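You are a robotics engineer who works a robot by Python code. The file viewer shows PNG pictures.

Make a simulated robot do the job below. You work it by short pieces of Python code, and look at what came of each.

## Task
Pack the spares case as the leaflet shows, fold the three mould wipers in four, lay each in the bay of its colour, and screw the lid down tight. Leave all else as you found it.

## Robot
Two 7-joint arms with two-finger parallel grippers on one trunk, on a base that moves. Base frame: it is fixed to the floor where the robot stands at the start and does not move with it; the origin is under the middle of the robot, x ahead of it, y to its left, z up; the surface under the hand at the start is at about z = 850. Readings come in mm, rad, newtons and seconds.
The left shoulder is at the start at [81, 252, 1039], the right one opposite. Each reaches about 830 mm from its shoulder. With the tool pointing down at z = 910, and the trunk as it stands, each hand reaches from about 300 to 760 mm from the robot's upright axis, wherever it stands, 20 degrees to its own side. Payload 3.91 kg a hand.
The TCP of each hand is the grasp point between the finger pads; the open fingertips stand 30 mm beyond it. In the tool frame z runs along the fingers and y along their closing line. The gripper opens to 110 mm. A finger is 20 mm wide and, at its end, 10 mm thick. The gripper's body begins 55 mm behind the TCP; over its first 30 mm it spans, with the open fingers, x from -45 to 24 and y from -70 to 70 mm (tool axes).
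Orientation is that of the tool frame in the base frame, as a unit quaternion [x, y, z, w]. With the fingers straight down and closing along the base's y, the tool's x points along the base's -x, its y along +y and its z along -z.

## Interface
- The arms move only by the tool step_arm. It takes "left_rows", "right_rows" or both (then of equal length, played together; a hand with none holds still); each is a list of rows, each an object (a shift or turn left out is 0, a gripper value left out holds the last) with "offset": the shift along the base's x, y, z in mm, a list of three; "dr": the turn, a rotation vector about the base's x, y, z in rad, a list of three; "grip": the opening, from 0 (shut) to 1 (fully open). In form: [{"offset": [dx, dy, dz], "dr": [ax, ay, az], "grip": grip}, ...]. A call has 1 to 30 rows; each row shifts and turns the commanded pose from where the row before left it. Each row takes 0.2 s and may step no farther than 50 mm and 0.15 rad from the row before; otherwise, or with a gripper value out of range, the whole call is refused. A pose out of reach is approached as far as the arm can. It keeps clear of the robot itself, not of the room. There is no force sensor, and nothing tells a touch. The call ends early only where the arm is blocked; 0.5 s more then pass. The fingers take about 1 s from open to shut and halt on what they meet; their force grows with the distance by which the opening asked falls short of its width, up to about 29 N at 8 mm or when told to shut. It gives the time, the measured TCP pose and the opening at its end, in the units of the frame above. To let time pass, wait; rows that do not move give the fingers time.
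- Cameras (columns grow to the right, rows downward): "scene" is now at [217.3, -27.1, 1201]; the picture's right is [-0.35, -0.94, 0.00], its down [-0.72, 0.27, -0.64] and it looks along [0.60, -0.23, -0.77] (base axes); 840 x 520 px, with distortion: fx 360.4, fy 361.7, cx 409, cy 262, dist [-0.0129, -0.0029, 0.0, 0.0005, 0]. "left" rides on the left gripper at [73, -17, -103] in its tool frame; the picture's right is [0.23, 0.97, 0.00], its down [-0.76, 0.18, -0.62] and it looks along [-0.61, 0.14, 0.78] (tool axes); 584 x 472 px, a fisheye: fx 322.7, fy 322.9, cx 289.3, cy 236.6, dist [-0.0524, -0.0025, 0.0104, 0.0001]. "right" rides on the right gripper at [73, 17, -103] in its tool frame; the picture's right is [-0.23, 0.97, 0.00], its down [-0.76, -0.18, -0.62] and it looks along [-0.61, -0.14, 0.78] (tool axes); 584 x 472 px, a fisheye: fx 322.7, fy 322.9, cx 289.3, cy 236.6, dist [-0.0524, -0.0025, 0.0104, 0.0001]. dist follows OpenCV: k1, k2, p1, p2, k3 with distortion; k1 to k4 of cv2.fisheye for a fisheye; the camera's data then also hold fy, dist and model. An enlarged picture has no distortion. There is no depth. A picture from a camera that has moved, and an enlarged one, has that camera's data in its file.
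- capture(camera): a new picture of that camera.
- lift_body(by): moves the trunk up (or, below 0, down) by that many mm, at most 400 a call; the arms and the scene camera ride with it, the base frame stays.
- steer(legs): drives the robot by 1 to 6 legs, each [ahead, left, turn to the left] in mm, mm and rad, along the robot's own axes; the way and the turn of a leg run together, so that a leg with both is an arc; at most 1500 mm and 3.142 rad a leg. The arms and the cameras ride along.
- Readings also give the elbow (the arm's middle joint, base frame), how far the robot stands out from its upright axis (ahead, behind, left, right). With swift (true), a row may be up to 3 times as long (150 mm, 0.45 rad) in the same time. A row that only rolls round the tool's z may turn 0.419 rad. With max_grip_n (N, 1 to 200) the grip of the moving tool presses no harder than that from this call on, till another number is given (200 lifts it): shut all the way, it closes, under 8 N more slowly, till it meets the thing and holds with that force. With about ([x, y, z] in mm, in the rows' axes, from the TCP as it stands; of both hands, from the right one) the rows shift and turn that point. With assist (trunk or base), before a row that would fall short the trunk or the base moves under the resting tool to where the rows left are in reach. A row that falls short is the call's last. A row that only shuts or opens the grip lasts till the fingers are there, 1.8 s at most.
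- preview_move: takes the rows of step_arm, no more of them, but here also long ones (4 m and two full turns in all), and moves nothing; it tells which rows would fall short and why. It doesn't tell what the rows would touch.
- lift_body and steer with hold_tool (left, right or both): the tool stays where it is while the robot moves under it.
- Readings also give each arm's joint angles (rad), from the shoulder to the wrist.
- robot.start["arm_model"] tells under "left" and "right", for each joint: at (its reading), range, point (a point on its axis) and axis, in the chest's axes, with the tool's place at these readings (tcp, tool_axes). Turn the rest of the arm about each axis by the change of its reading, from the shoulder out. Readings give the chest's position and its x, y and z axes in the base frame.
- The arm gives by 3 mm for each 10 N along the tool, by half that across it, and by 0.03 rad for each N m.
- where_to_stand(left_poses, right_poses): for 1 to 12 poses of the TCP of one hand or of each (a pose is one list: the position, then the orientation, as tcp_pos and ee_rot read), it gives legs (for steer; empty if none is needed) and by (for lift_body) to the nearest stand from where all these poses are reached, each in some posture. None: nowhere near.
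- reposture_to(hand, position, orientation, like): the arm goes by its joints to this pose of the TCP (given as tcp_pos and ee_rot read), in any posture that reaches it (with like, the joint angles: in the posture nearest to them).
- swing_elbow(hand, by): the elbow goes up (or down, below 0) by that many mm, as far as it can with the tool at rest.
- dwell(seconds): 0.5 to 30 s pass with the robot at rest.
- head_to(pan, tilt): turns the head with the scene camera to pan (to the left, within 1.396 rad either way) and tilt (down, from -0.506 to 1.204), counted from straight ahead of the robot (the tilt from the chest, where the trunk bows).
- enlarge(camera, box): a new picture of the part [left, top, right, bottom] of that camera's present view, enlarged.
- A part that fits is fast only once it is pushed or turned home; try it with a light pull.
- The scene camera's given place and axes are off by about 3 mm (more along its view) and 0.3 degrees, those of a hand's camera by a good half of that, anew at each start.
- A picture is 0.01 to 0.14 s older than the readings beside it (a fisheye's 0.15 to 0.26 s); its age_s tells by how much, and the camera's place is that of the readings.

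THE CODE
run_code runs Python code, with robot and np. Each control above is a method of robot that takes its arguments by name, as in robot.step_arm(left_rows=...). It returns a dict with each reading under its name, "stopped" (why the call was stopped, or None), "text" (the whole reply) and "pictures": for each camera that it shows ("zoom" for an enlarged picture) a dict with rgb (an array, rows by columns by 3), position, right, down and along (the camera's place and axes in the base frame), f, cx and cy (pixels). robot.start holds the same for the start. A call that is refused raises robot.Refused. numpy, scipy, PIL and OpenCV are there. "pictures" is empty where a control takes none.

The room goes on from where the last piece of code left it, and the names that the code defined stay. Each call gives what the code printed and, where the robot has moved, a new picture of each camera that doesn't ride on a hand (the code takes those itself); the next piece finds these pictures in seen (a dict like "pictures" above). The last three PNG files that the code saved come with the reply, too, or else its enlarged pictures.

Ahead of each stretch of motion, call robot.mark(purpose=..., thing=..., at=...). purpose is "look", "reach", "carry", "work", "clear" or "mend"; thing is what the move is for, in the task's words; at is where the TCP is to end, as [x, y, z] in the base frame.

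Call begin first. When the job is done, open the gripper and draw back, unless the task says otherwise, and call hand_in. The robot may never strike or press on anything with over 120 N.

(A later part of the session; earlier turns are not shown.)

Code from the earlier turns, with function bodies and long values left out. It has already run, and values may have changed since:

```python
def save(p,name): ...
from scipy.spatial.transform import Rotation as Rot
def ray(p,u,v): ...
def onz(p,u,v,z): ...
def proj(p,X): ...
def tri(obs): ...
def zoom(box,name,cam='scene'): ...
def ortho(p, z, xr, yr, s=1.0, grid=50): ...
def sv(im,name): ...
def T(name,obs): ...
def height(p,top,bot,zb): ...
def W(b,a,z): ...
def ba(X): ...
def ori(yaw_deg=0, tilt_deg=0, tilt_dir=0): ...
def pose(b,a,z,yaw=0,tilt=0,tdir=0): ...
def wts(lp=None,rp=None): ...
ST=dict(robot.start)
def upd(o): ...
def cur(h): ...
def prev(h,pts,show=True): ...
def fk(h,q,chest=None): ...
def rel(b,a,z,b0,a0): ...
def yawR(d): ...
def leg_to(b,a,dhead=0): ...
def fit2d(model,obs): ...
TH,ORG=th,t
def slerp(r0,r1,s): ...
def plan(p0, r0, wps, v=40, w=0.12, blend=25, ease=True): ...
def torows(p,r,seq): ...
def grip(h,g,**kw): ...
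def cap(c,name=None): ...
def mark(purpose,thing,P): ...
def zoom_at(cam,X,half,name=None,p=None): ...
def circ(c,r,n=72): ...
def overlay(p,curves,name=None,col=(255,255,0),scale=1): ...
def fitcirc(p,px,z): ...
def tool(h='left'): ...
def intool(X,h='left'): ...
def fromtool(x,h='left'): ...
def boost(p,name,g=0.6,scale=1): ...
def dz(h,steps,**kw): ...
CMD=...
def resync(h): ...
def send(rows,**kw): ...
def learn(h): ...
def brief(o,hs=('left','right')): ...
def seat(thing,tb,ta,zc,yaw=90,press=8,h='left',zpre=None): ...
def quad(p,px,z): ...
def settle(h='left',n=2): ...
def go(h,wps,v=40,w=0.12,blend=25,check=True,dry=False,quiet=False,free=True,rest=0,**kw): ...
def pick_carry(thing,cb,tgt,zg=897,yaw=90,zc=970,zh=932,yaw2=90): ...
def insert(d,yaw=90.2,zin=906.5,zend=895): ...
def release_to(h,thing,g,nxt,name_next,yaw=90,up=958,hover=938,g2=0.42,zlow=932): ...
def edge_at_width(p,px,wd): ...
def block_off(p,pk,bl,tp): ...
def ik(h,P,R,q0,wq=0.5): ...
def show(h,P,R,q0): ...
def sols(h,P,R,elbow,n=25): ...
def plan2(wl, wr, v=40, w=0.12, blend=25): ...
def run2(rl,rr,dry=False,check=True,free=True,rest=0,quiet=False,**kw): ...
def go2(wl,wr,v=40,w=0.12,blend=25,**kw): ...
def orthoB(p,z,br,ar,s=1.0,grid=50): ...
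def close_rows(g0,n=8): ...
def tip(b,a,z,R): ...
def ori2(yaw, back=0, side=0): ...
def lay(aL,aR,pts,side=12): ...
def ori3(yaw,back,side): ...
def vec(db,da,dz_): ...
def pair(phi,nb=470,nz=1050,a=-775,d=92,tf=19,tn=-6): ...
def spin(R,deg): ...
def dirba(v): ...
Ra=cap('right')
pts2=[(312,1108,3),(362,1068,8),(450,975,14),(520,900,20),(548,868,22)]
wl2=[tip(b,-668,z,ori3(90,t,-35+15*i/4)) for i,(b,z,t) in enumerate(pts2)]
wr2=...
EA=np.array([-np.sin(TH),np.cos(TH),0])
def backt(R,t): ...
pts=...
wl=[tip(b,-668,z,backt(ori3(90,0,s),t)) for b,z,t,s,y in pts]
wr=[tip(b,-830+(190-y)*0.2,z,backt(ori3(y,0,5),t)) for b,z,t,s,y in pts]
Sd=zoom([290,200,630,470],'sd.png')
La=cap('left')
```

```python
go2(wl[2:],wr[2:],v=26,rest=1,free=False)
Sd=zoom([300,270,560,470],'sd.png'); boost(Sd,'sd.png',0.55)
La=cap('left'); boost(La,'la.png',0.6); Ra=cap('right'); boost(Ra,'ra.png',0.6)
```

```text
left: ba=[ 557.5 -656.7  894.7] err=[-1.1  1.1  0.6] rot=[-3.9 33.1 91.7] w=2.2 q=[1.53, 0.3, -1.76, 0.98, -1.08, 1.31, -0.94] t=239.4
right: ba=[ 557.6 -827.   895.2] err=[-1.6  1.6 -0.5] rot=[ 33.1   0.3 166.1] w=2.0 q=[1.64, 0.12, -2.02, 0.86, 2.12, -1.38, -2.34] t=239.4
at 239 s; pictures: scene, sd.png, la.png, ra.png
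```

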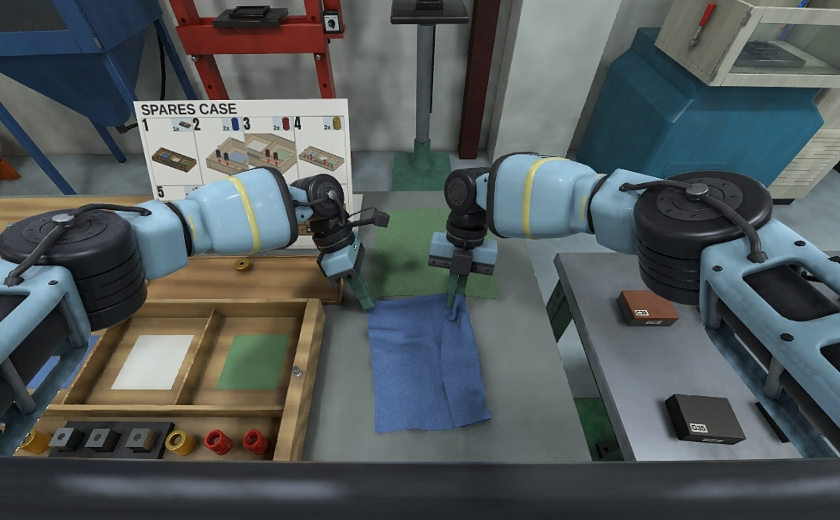

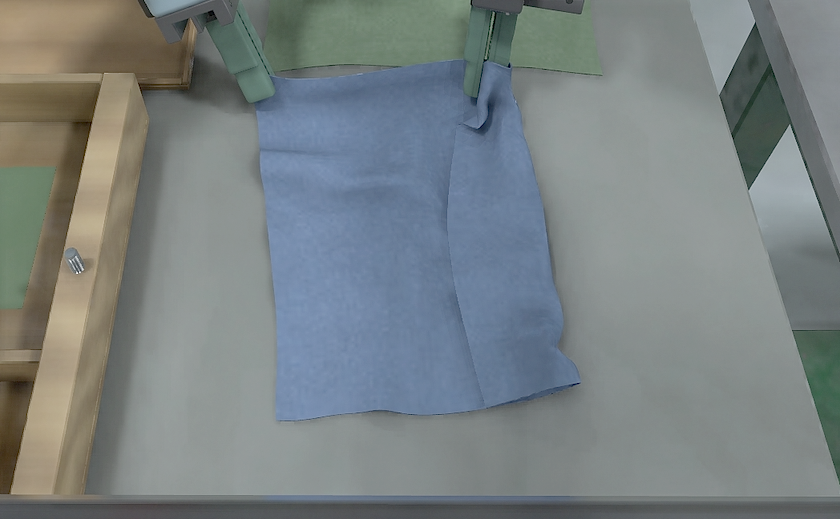

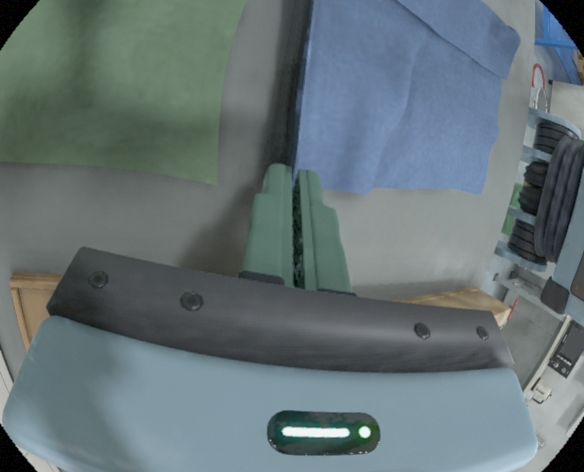

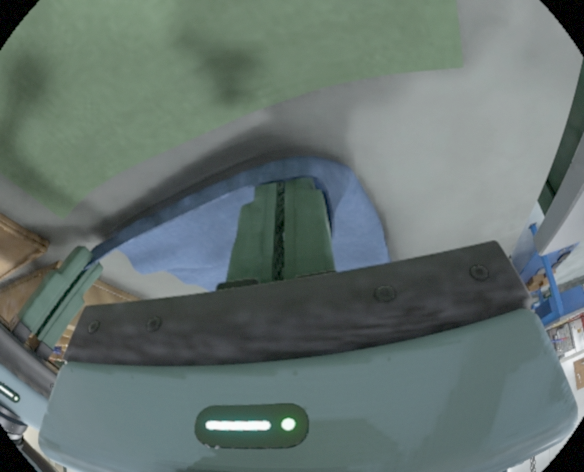

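```python
go('right',[tip(545,-822,890,backt(ori3(175,0,35),15)),tip(542,-826,905,backt(ori3(180,0,68),8))],v=14,w=0.11,rest=2,free=False)
brief({},('left',))
Sd=zoom([340,250,560,440],'sd.png'); boost(Sd,'sd.png',0.55)
Ra=cap('right'); boost(Ra,'ra.png',0.6)
```

```text
right: ba=[ 542.9 -854.1  914.9] err=[-0.7 -0.3 -1.2] rot=[ 25.9 -95.2 145.3] w=2.0 q=[1.03, 0.62, -1.13, 1.25, 2.27, -1.04, -3.01] t=242.3
left: ba=[ 556.1 -656.4  894.6] err=[-2.5  1.4  0.5] rot=[-3.6 32.8 92. ] w=2.2 q=[1.53, 0.3, -1.77, 0.98, -1.08, 1.31, -0.93] t=242.3
at 242 s; pictures: scene, sd.png, ra.png
```

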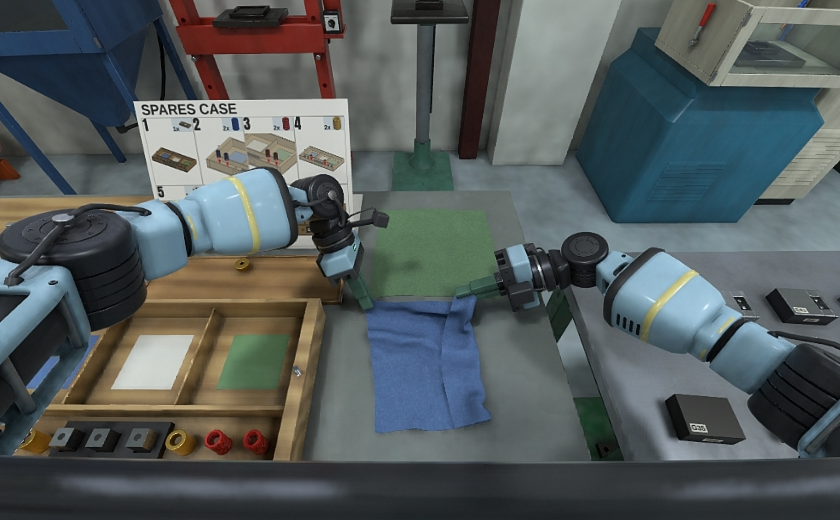

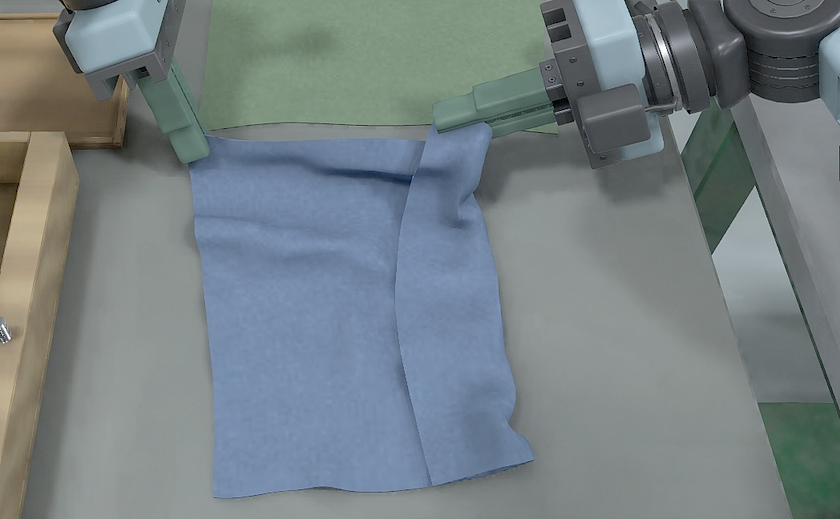

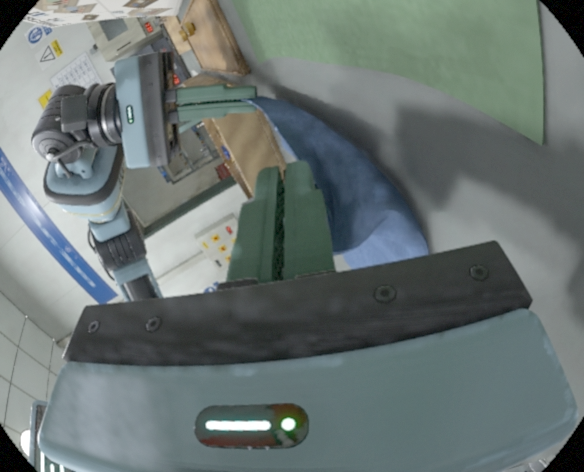

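```python
print(ba(ST['right_elbow']))
go('right',[tip(528,-848,940,backt(ori3(172,0,66),6)),tip(522,-868,925,backt(ori3(168,0,62),6))],v=14,w=0.11,rest=2,free=False)
brief({},('left',))
Sd=zoom([340,250,560,440],'sd.png'); boost(Sd,'sd.png',0.55)
La=cap('left'); boost(La,'la.png',0.6)
```

```text
[  286.5 -1164.2  1061.7]
right: ba=[ 523.  -892.3  939.1] err=[-0.5  2.2  0.1] rot=[ 29.8 -81.7 141.8] w=2.0 q=[1.04, 0.77, -1.12, 1.45, 2.18, -1.03, -2.69] t=244.0
left: ba=[ 556.3 -660.   895.5] err=[-2.2 -2.3  1.4] rot=[-4.  33.3 91.7] w=2.2 q=[1.53, 0.3, -1.76, 0.98, -1.08, 1.31, -0.94] t=244.0
at 244 s; pictures: scene, sd.png, la.png
```

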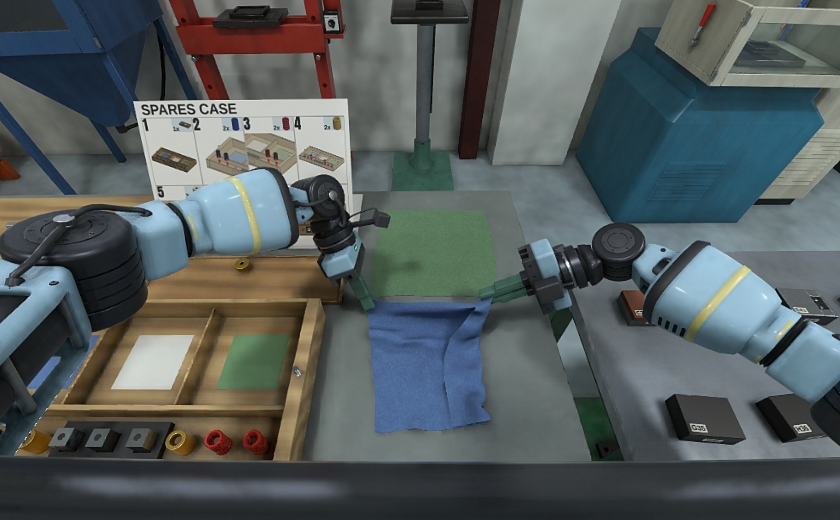

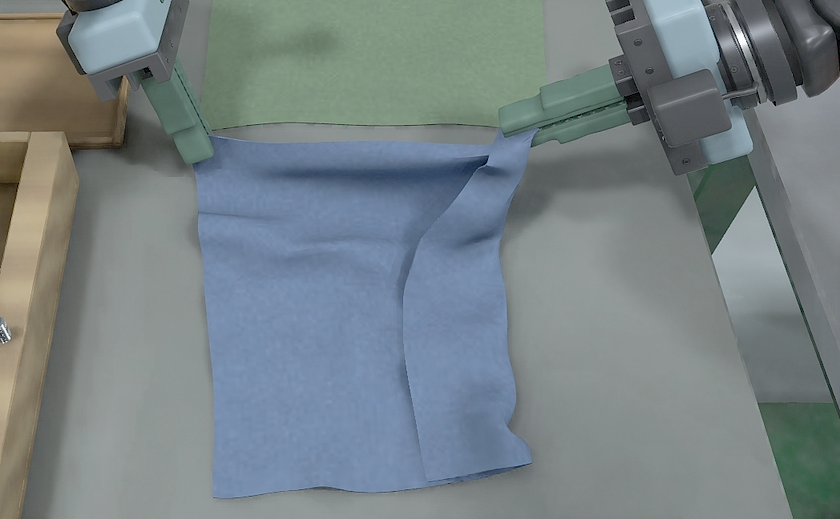

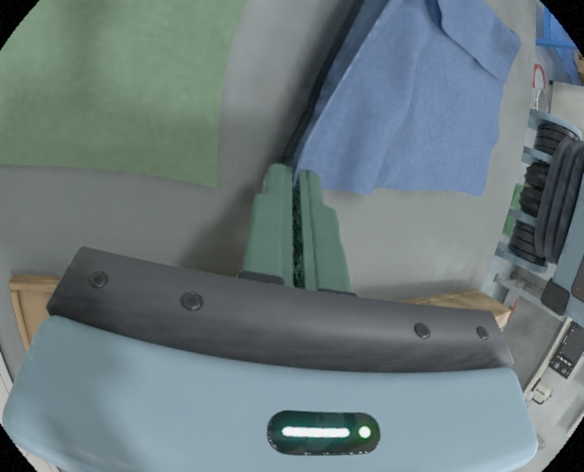

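```python
go('right',[tip(526,-878,888,backt(ori3(165,0,55),6))],v=12,free=False)
send({'right':[{'grip':0.2}]})
go('right',[tip(528,-910,895,backt(ori3(165,0,52),6))+(0.2,),tip(525,-915,935,ori3(120,0,20))+(0.3,),tip(520,-900,930,ori3(90,0,0))+(0.3,)],v=25,w=0.14,rest=1)
Sd=zoom([340,250,560,440],'sd.png'); boost(Sd,'sd.png',0.55)
Ra=cap('right'); boost(Ra,'ra.png',0.6)
sv(orthoB(Sd,853,(290,590),(-950,-620),2.2,20),'o1.png')
```

```text
right: ba=[ 527.4 -899.6  905.4] err=[-0.4  3.   0.3] rot=[ 29.4 -71.4 144.7] w=2.0 q=[1.08, 0.74, -1.2, 1.38, 2.1, -1.03, -2.63] t=245.6
right: ba=[ 521.2 -898.7  959.9] err=[ 1.2  1.3 -0.1] rot=[-0.3 -0.  90. ] w=32.9 q=[1.58, 0.59, -1.6, 1.67, 1.4, -1.45, -0.48] t=249.8
at 250 s; pictures: scene, sd.png, ra.png, o1.png
```

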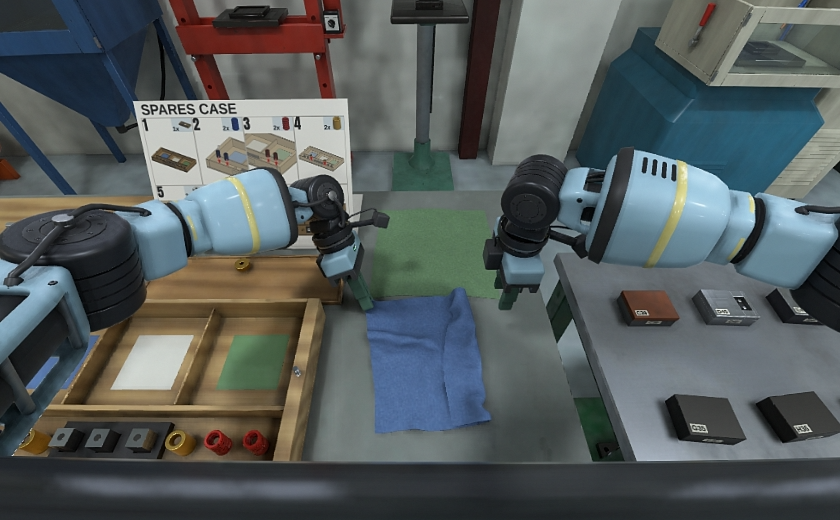

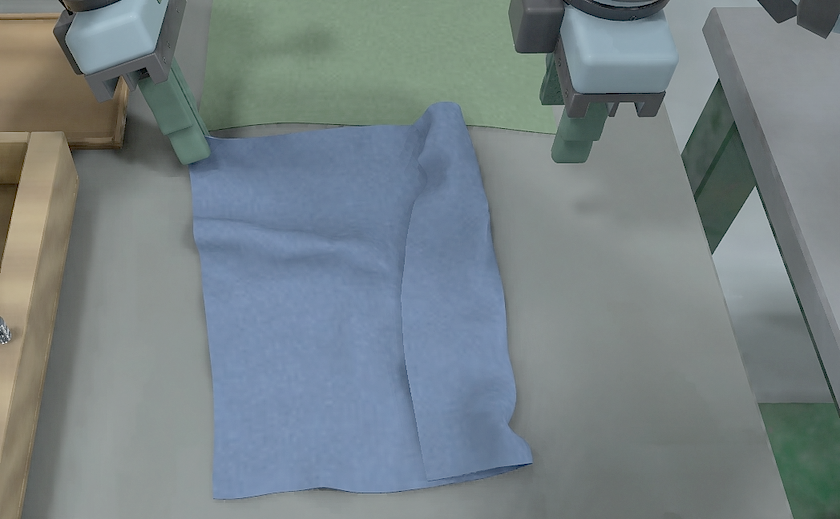

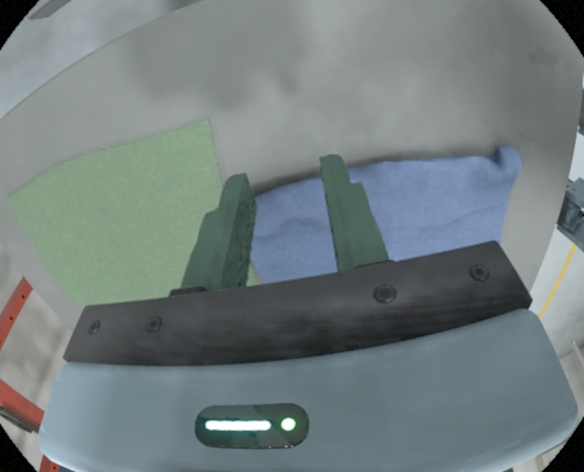

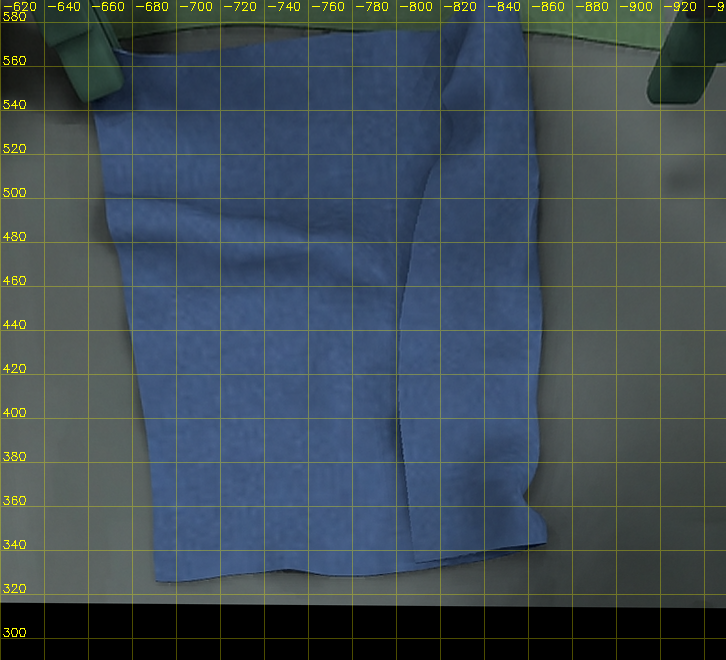

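```python
wl=[tip(505,-690,960,backt(ori3(90,0,-22),12)),tip(460,-720,1090,ori3(90,0,-25)),tip(455,-735,1228,ori3(90,0,-28))]
wr=[tip(500,-925,970,ori3(90,0,20))+(0.4,),tip(470,-950,1000,ori3(90,0,45))+(0.4,),tip(455,-950,1010,ori3(90,0,62))+(0.4,)]
go2(wl,wr,v=32,w=0.12,rest=3)
upd(robot.dwell(seconds=0.5))
Sc=zoom([300,100,600,400],'sc.png'); boost(Sc,'sc.png',0.45)
Ra=cap('right'); boost(Ra,'ra.png',0.6); La=cap('left'); boost(La,'la.png',0.6)
```

```text
left: ba=[ 455.7 -719.8 1254.8] err=[0.7 1.1 0.3] rot=[-25.   18.   88.1] w=2.2 q=[2.18, 0.53, -1.55, 1.79, -1.04, 1.25, -0.28] t=253.3
right: ba=[ 456.9 -975.3 1022.9] err=[ 1.9  1.2 -1.2] rot=[ 55.2 -39.9  80.2] w=44.1 q=[1.14, 1.19, -1.2, 1.83, 2.38, -0.96, -1.4] t=253.3
at 256 s; pictures: scene, sc.png, ra.png, la.png
```

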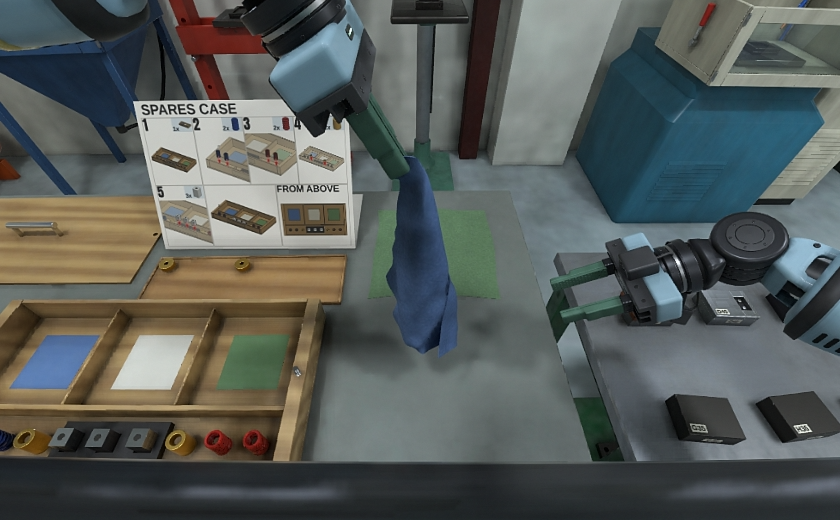

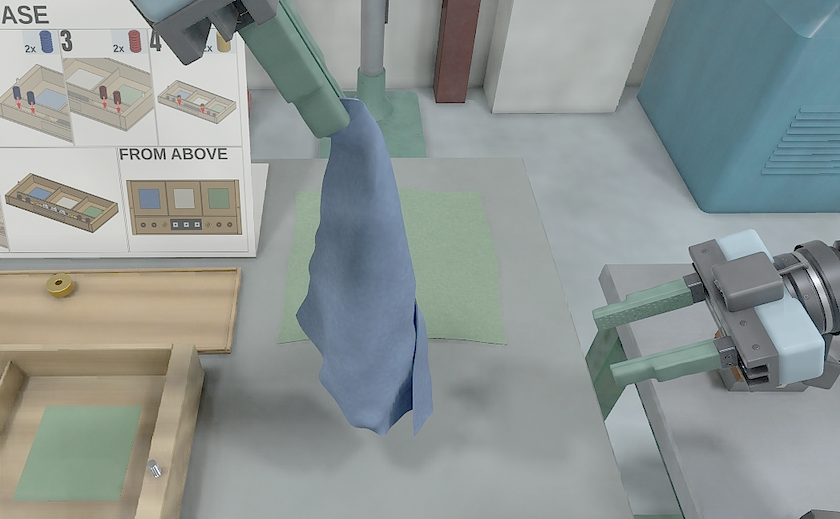

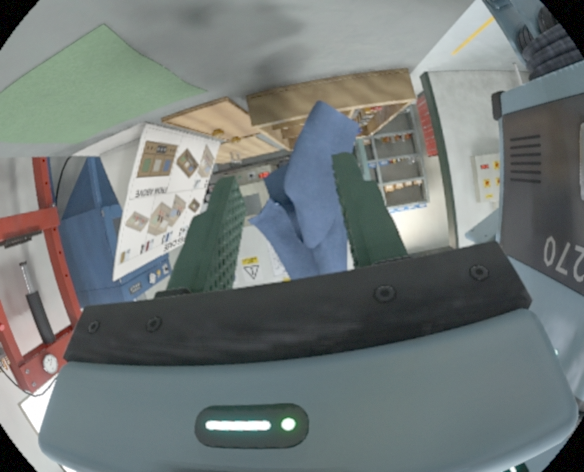

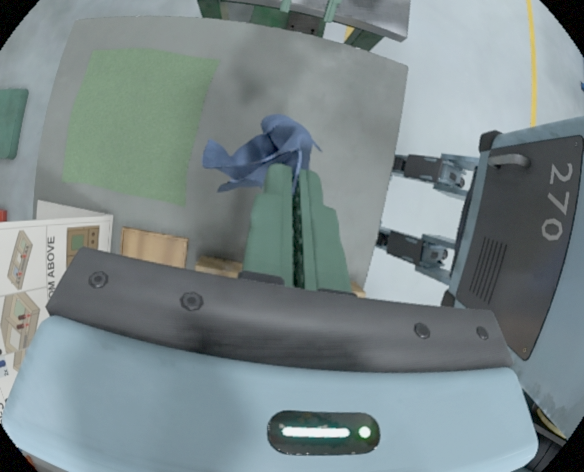

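```python
Lc=zoom([190,90,340,220],'lc.png','left'); boost(Lc,'lc.png',0.4)
Rc=zoom([230,90,390,280],'rc.png','right'); boost(Rc,'rc.png',0.5)
Sd=zoom([360,230,490,370],'sd.png'); boost(Sd,'sd.png',0.4)
```

```text
at 256 s; pictures: lc.png, rc.png, sd.png
```

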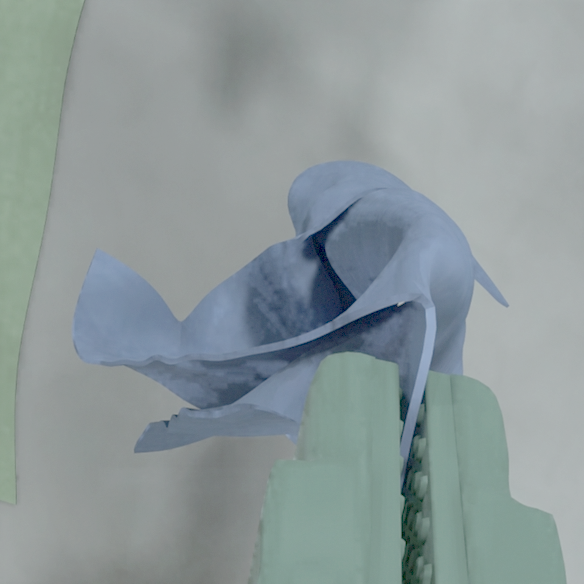

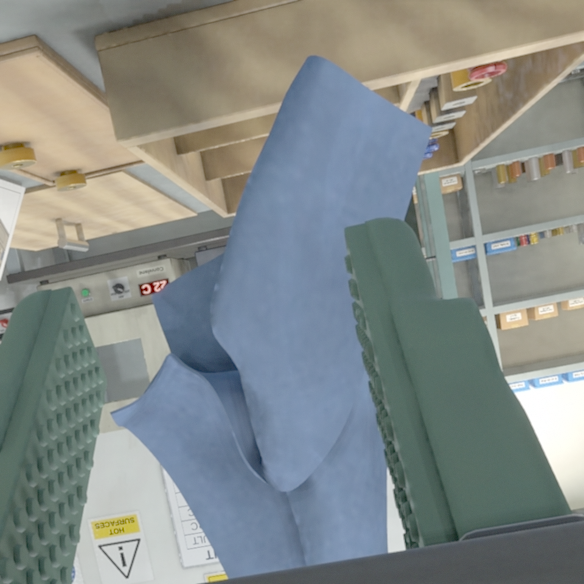

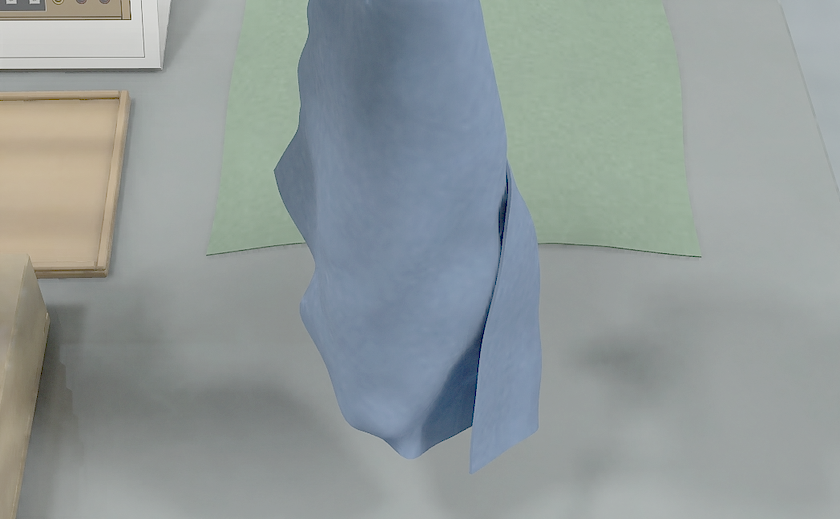

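```python
for nm,o_ in dict(A=[(Lc,98,250),(Rc,112,413)],A2=[(Lc,98,250),(Rc,170,353)],B=[(Lc,135,452),(Rc,155,292)],B2=[(Lc,85,358),(Rc,112,413)],B3=[(Lc,135,452),(Rc,112,413)],C=[(Lc,508,305),(Rc,432,128),(Sd,471,473)],D=[(Sd,538,428),(Rc,315,56)],E=[(Lc,330,162),(Rc,290,490)],F=[(Lc,135,452),(Sd,274,172)]).items(): T(nm,o_)
print(ba(Lc['position']),ba(Rc['position']))
```

```text
A [ 646.1 -682.8 1039.8] ba [ 525.1 -763.7 1039.8] [0.6, 0.6]
A2 [ 633.7 -683.1 1024. ] ba [ 512.8 -761.9 1024. ] [14.3, 14.3]
B [ 621.6 -628.1  996.1] ba [ 509.7 -705.7  996.1] [0.0, 0.0]
B2 [ 644.4 -653.5 1041.8] ba [ 528.1 -734.4 1041.8] [5.1, 5.1]
B3 [ 634.4 -634.2 1042.9] ba [ 521.3 -713.8 1042.9] [17.0, 17.0]
C [ 517.  -723.5  964.5] ba [ 391.1 -783.   964.5] [1.1, 0.6, 1.0]
D [ 555.4 -748.9  939.9] ba [ 424.9 -814.3  939.9] [2.0, 2.0]
E [ 589.7 -723.1 1075.7] ba [ 462.9 -794.3 1075.7] [2.3, 2.3]
F [ 621.7 -629.4  996.5] ba [ 509.6 -707.   996.5] [1.3, 1.3]
[ 470.4 -736.2 1378.7] [  436.3 -1101.2  1007.8]
at 256 s; pictures: none, as the robot has not moved
```

```python
def match(p1,px,p2,poly,n=60):
    poly=np.array(poly,float); best=None
    for i in range(len(poly)-1):
        for s in np.linspace(0,1,n):
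            q=poly[i]+(poly[i+1]-poly[i])*s; o1,d1=ray(p1,*px); o2,d2=ray(p2,*q); nn=np.cross(d1,d2); e=abs((o2-o1)@nn)/np.linalg.norm(nn)
            if best is None or e<best[0]: best=(e,q)
    X,_=tri([(p1,*px),(p2,*best[1])]); print(px,best[1],round(best[0],1),ba(X)); return X
cA,_=tri([(Lc,98,250),(Rc,112,413)])
up=[(98,250),(84,282),(75,325),(78,352),(95,363),(160,360),(250,352),(330,328),(410,268)]
lo=[(98,250),(130,268),(160,297),(183,322)]
U=[match(Rc,px,Lc,up) for px in [(127,428),(150,452),(185,500),(215,555)]]
Lw=[match(Rc,px,Lc,lo) for px in [(135,402),(152,380),(168,356)]]
```

```text
(127, 428) [ 77.3 314.1] 0.0 [ 525.9 -744.6 1049. ]
(150, 452) [ 81.5 354.2] 0.0 [ 521.  -734.  1062.2]
(185, 500) [108.2 362.4] 0.0 [ 510.6 -733.6 1085.5]
(215, 555) [129.2 361.4] 0.0 [ 502.4 -735.  1111.4]
(135, 402) [126.2 265.9] 0.1 [ 516.4 -761.  1037.6]
(152, 380) [152.4 289.6] 0.0 [ 508.8 -756.5 1030.7]
(168, 356) [176.4 314.8] 0.0 [ 501.5 -751.2 1023. ]
at 256 s; pictures: none, as the robot has not moved
```

```python
def frame(zb,xb):
    z=np.array(zb,float); z/=np.linalg.norm(z); x=np.array(xb,float); x-=z*(x@z); x/=np.linalg.norm(x); y=np.cross(z,x)
    return Rot.from_euler('z',TH)*Rot.from_matrix(np.c_[x,y,z])
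sp=Rot.from_euler('z',np.radians(-35)); ax0=np.array([455,-735,0.])
cA2=sp.apply(ba(cA)-ax0)+ax0; zb=sp.apply([-0.5,0.86,-0.12]); xb=sp.apply([-0.5,-0.32,-0.8]); print(cA2,zb,xb)
RR=frame(zb,xb); zb=zb/np.linalg.norm(zb)
pre=cA2-22*zb
mark('mend','blue wiper',tip(*cA2,RR)[0])
go2([tip(455,-735,1228,spin(ori3(90,0,-28),-35))],[tip(*pre,RR)+(0.4,)],v=25,w=0.1,rest=3)
Ra=cap('right'); La=cap('left')
Rc=zoom([190,80,380,270],'rc.png','right'); boost(Rc,'rc.png',0.5)
Lc=zoom([170,70,340,240],'lc.png','left'); boost(Lc,'lc.png',0.4)
Sd=zoom([380,220,540,340],'sd.png'); boost(Sd,'sd.png',0.4)
print(proj(Rc,W(*cA2)),proj(Lc,W(*cA2)),proj(Sd,W(*cA2)))
```

```text
[ 496.  -798.7 1039.8] [ 0.1  1.  -0.1] [-0.6  0.  -0.8]
left: ba=[ 462.3 -724.  1255.4] err=[-0.8 -0.5  0.9] rot=[-17.5  23.3  54. ] w=2.2 q=[2.04, 0.41, -1.44, 1.53, -0.91, 1.54, -0.95] t=258.0
right: ba=[ 491.9 -848.8 1048. ] err=[0.3 1.3 2. ] rot=[ 80.2 -28.7  39.5] w=44.1 q=[0.98, 0.87, -1.06, 1.78, 2.5, -0.72, -0.83] t=258.0
[[309.1 290.2]] [[168.4 276.6]] [[365.9 190. ]]
at 261 s; pictures: scene, rc.png, lc.png, sd.png
```

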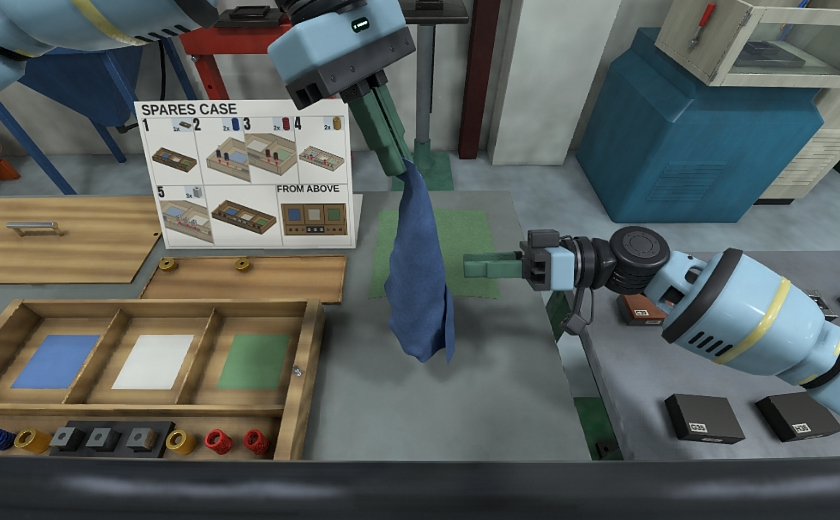

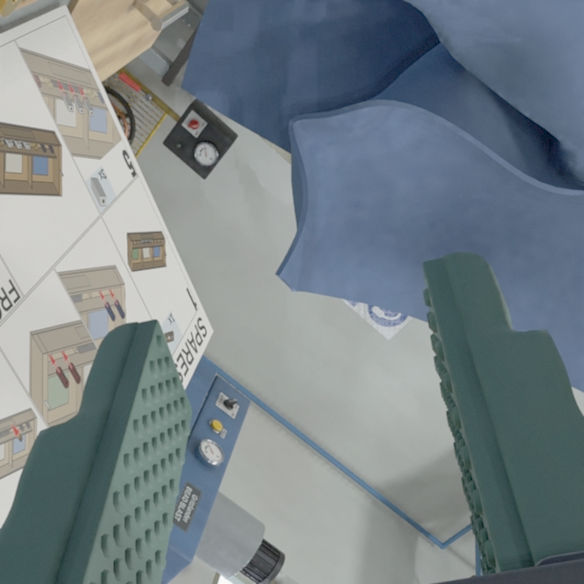

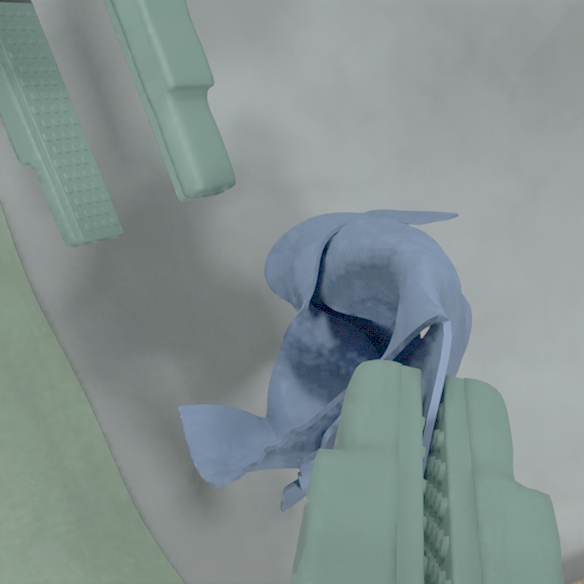

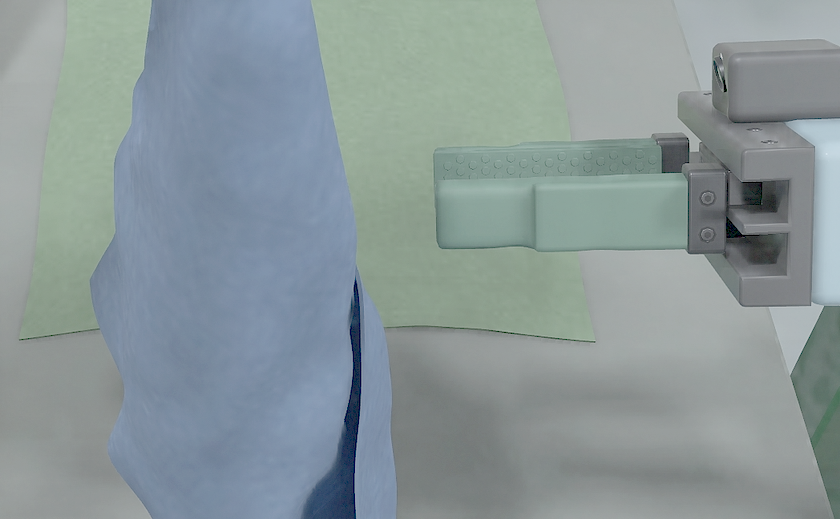

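```python
cA=T('A',[(Lc,180,405),(Rc,277,274)])
up=[(180,405),(186,440),(199,474),(222,488),(250,468),(300,432),(345,398)]
lo=[(180,405),(225,405),(265,417)]
U=[match(Lc,px,Rc,[(277,274),(293,290),(340,298),(420,318),(584,392)]) for px in [(186,440),(199,474),(222,488)]]
Lw=[match(Rc,px,Lc,lo) for px in [(297,235),(297,180),(291,125)]]
print('in tool',intool(cA,'right'),[intool(x,'right') for x in U+Lw])
```

```text
A [ 634.  -680.3 1038.4] ba [ 513.5 -759.2 1038.4] [2.2, 2.2]
(186, 440) [372.5 306.1] 0.0 [ 511.3 -746.3 1064.6]
(199, 474) [413.2 316.3] 0.0 [ 510.4 -735.  1077.7]
(222, 488) [525.6 365.7] 0.1 [ 501.2 -730.  1112.9]
(297, 235) [197.5 405. ] 0.1 [ 506.2 -755.9 1036.7]
(297, 180) [226.4 405.4] 0.0 [ 497.7 -752.  1028.8]
(291, 125) [251.4 412.9] 0.1 [ 491.1 -745.9 1020.2]
in tool [ -9.8 -10.4  91.6] [array([-29.9,   8.7, 101. ]), array([-40.3,  18.8, 110.5]), array([-62.9,  47.7, 110.4]), array([-4.1, -5.2, 94.4]), array([ 7.1, -2.6, 98.6]), array([ 17.6,  -1.6, 105.1])]
at 261 s; pictures: none, as the robot has not moved
```

```python
R0_=CMD['right'][1]; RR=R0_*Rot.from_rotvec([-np.radians(30),0,0])
zz=RR.apply([0,0,1.]); print(dirba(zz))
end=cA+21*zz+RR.apply([1.5,3,0]); pre=cA-15*zz+RR.apply([1.5,0,0])
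go('right',[tip(*ba(pre),RR),tip(*ba(end),RR)],v=[20,12],w=0.1,blend=8,rest=2)
Rc=zoom([190,80,380,270],'rc.png','right'); boost(Rc,'rc.png',0.5)
Lc=zoom([170,70,340,240],'lc.png','left'); boost(Lc,'lc.png',0.4)
```

```text
[-32.5  92.6  19.2]
right: ba=[ 512.2 -770.4 1036.5] err=[-1.1 -1.6 -0.7] rot=[105.5 -15.   52.6] w=44.1 q=[0.93, 0.32, -0.8, 1.18, 2.47, -1.39, -0.97] t=263.1
at 264 s; pictures: scene, rc.png, lc.png
```

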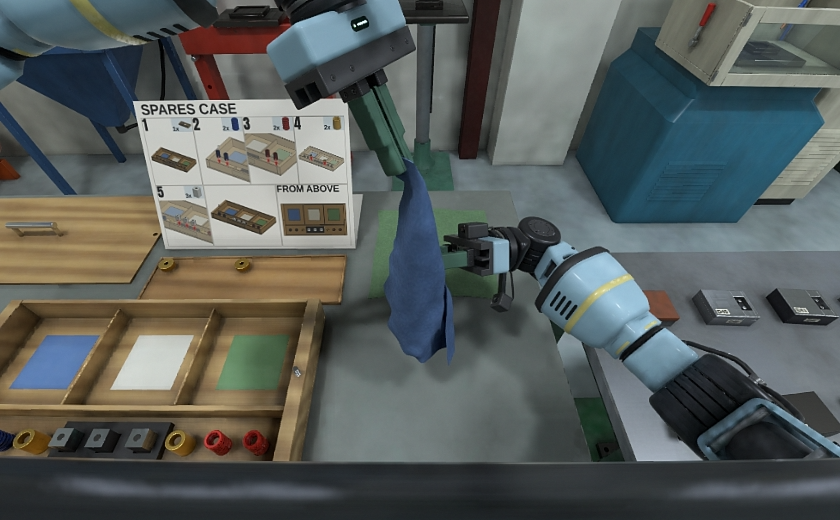

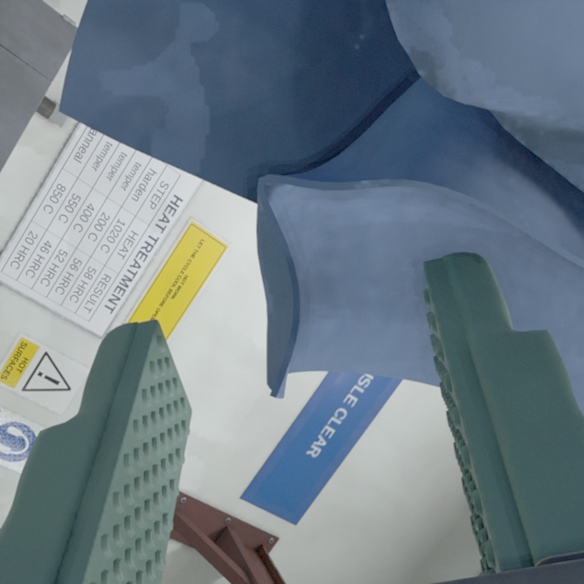

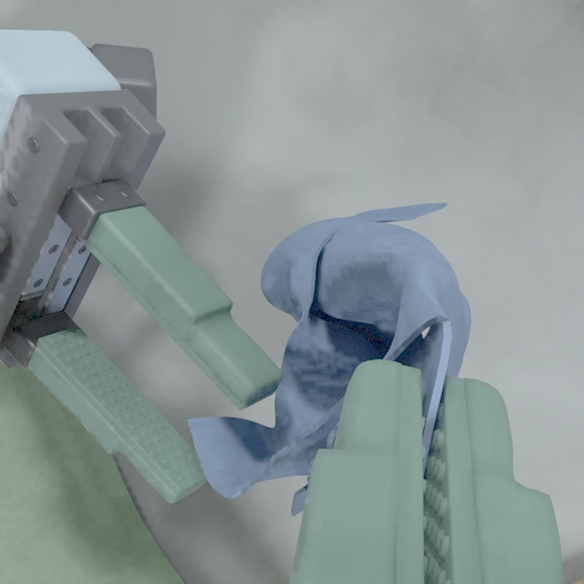

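```python
cA=T('A',[(Lc,188,419),(Rc,274,396)]); x=intool(cA,'right'); print(x)
if x[2]>14:
    p_,r_=CMD['right']; go('right',[(p_+r_.apply([x[0]*0.5,0,x[2]-12]),r_)],v=10,quiet=True)
grip('right',0.0)
Rc=zoom([190,80,380,270],'rc.png','right'); boost(Rc,'rc.png',0.5)
Lc=zoom([170,70,340,240],'lc.png','left'); boost(Lc,'lc.png',0.4)
```

```text
A [ 630.8 -674.3 1037.6] ba [ 511.4 -752.8 1037.6] [0.0, 0.0]
[-1.2 -5.4 16.7]
right: ba=[ 511.8 -765.2 1037.7] err=[-0.3 -0.6 -0.7] rot=[105.5 -15.1  52.6] w=1.7 q=[0.93, 0.32, -0.8, 1.18, 2.46, -1.38, -0.97] t=265.6
at 267 s; pictures: scene, rc.png, lc.png
```

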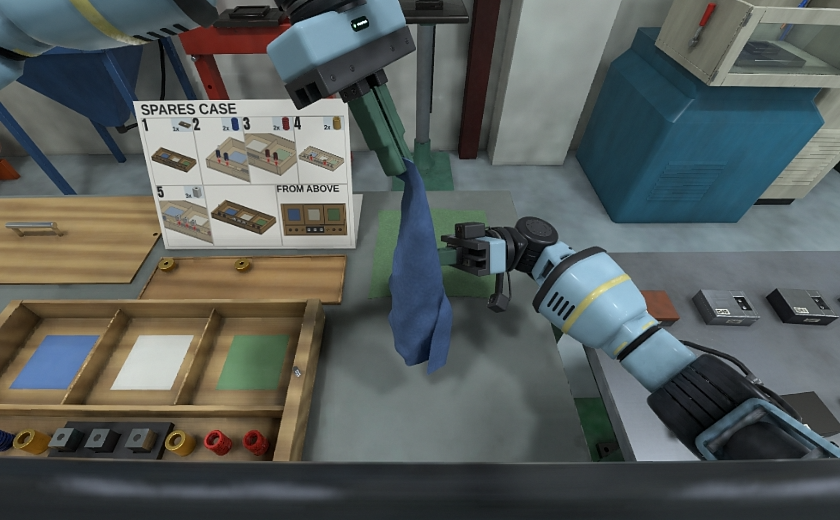

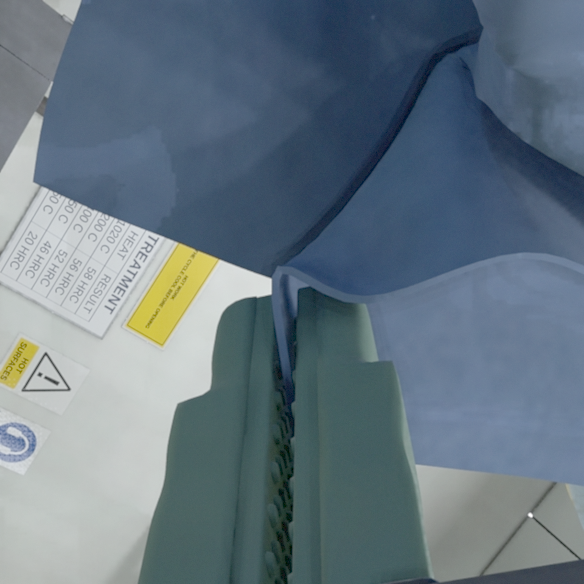

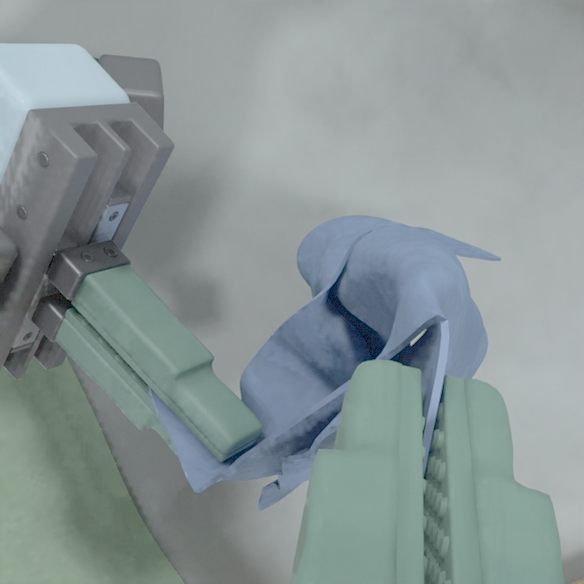

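```python
wl=[tip(445,-705,1205,spin(ori3(90,0,-34),-15)),tip(420,-662,1165,ori3(90,0,-40))]
wr=[tip(480,-820,1105,slerp(RR,ori3(90,0,40),0.5)),tip(420,-882,1165,ori3(90,0,40))]
go2(wl,wr,v=24,w=0.11,rest=3,free=False)
Sd=zoom([280,140,610,420],'sd.png'); boost(Sd,'sd.png',0.5)
Ra=cap('right'); boost(Ra,'ra.png',0.6); La=cap('left'); boost(La,'la.png',0.6)
```

```text
left: ba=[ 419.9 -642.8 1187.4] err=[-0.1 -0.1 -0.6] rot=[-35.8  25.8  85.8] w=2.2 q=[1.97, 0.92, -1.52, 2.14, -1.1, 1.03, -0.39] t=269.6
right: ba=[ 418.6 -901.4 1188.6] err=[-1.4 -0.1  0.6] rot=[ 35.9 -26.   86. ] w=2.0 q=[1.41, 0.95, -0.84, 2.12, 1.92, -1.41, -0.42] t=269.6
at 272 s; pictures: scene, sd.png, ra.png, la.png
```

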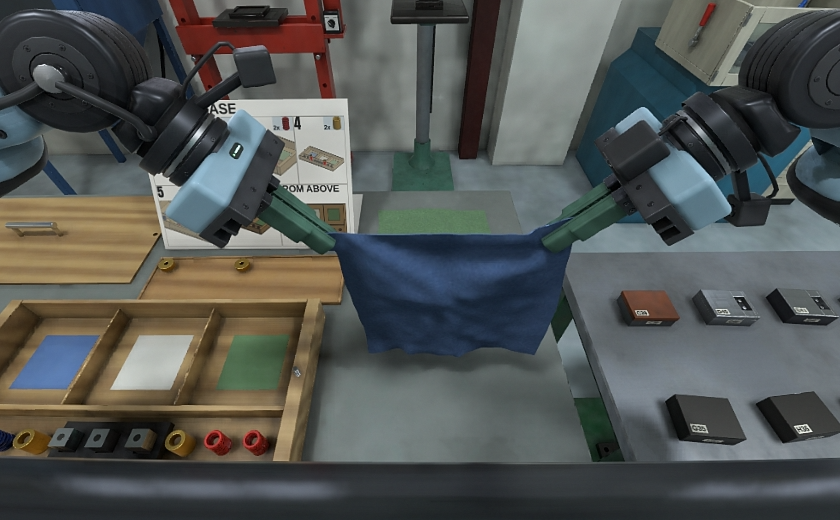

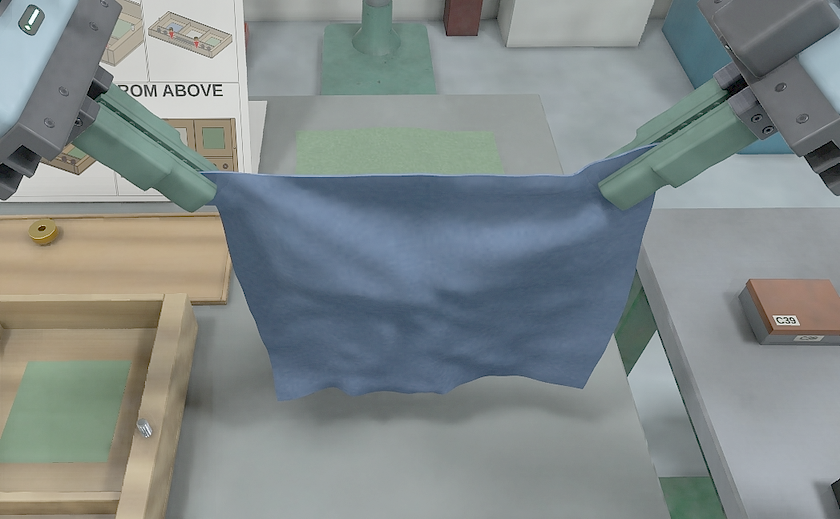

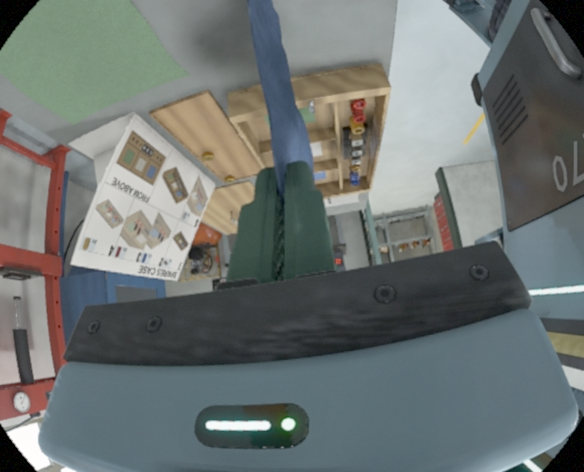

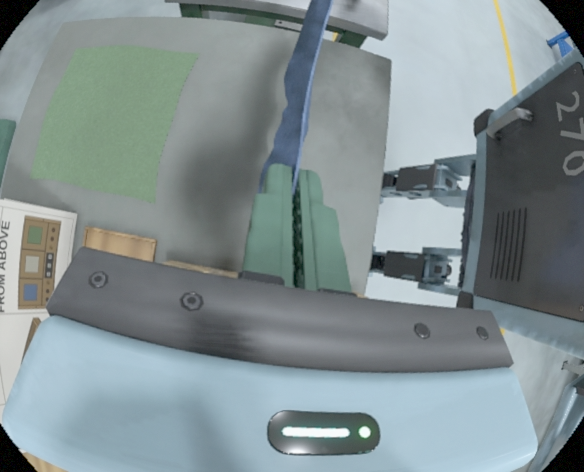

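```python
mark('work','blue wiper',W(545,-685,1000))
def both(pts,aL,aR,dzR=-6):
    return [tip(b,aL,z,backt(ori3(90,0,-s),t)) for b,z,t,s in pts],[tip(b,aR,z+(dzR if z>900 else 0),backt(ori3(90,0,s),t)) for b,z,t,s in pts]
wl,wr=both([(355,1135,0,36),(388,1106,4,34),(440,1064,8,32),(525,988,10,30),(548,970,10,28)],-684,-906)
go2(wl,wr,v=24,w=0.1,rest=1,free=False)
Sd=zoom([310,230,600,430],'sd.png'); boost(Sd,'sd.png',0.5)
Ra=cap('right'); boost(Ra,'ra.png',0.6); La=cap('left'); boost(La,'la.png',0.6)
```

```text
left: ba=[ 553.8 -670.2  995.4] err=[ 1.2 -0.3 -0.7] rot=[-18.8  27.2  90.2] w=2.2 q=[1.68, 0.5, -1.7, 1.4, -1.15, 1.13, -0.75] t=275.3
right: ba=[ 552.9 -919.   989.7] err=[ 0.3  1.1 -0.4] rot=[31.  -9.7 85.4] w=2.0 q=[1.3, 0.65, -1.1, 1.44, 1.67, -1.5, -0.86] t=275.3
at 276 s; pictures: scene, sd.png, ra.png, la.png
```

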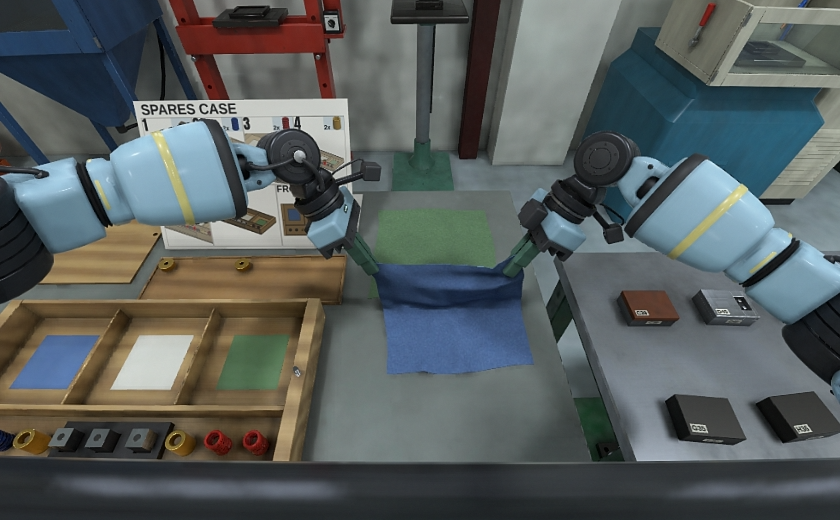

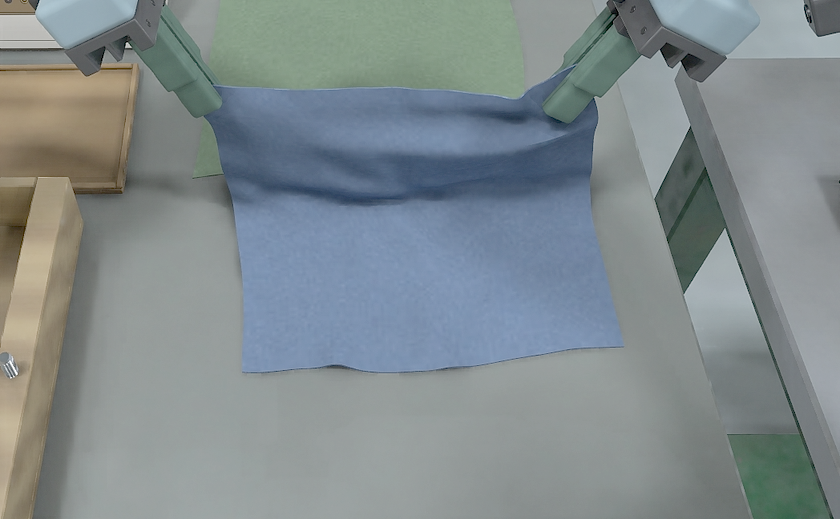

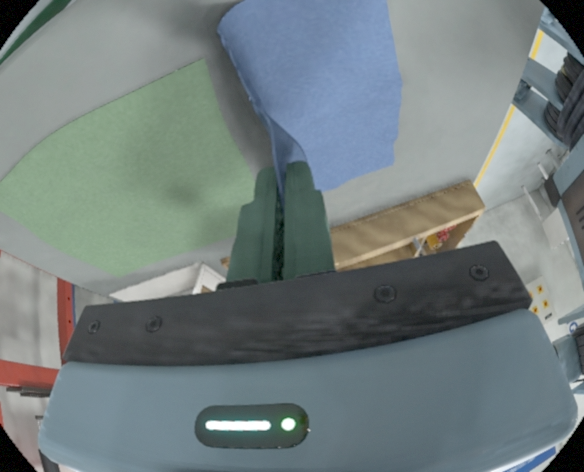

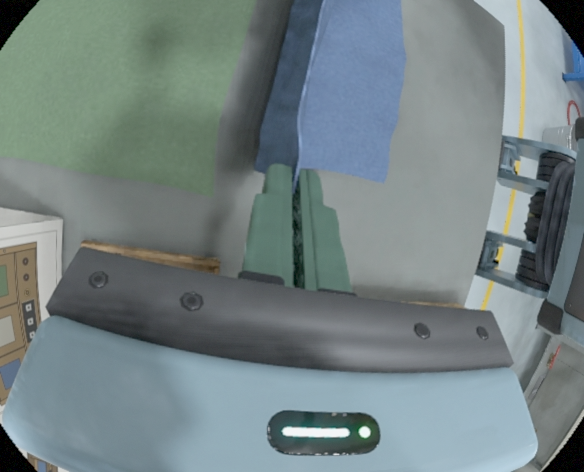

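```python
cL=ba(onz(Sd,243,373,851.5)); cR=ba(onz(Sd,623,347,851.5)); print(cL,cR,ba(onz(La,385,182,851.5)))
bl,al=cL[0]+2+17,cL[1]+1-11; br,ar=cR[0]+2+24,cR[1]+1+22
print(bl,al,br,ar)
def arcpts(b0,a0,b1,a1,sgn,z0):
    out=[]
    for s,z,t,sd in [(0.25,z0+2,0,26),(0.58,945,-12,24),(0.85,900,-22,22),(1.0,866,-28,20)]:
        out.append(tip(b0+(b1-b0)*s,a0+(a1-a0)*s,z,backt(ori3(90,0,sgn*sd),t)))
    return out
go2(arcpts(548,-684,bl,al,-1,970),arcpts(548,-906,br,ar,1,964),v=22,w=0.11,rest=1,free=False)
Sd=zoom([310,260,600,440],'sd.png'); boost(Sd,'sd.png',0.5)
Ra=cap('right'); boost(Ra,'ra.png',0.6); La=cap('left'); boost(La,'la.png',0.6)
```

```text
[ 418.1 -706.7  851.5] [ 433.9 -955.   851.5] [ 420.6 -704.4  851.5]
437.0514300494606 -716.6527387632882 459.9477037165948 -932.0069070346505
left: ba=[ 423.5 -706.2  888.6] err=[-0.3  0.2 -2.3] rot=[-35.2 -11.8  82.6] w=2.2 q=[1.52, 0.51, -1.99, 2.12, -2.67, 1.03, 0.35] t=278.4
right: ba=[ 444.8 -941.9  892.1] err=[-2.   0.3  1.2] rot=[ -0.2 -38.1  92.1] w=1.8 q=[0.89, 1.02, -1.22, 2.16, 0.69, -0.93, -0.47] t=278.4
at 278 s; pictures: scene, sd.png, ra.png, la.png
```

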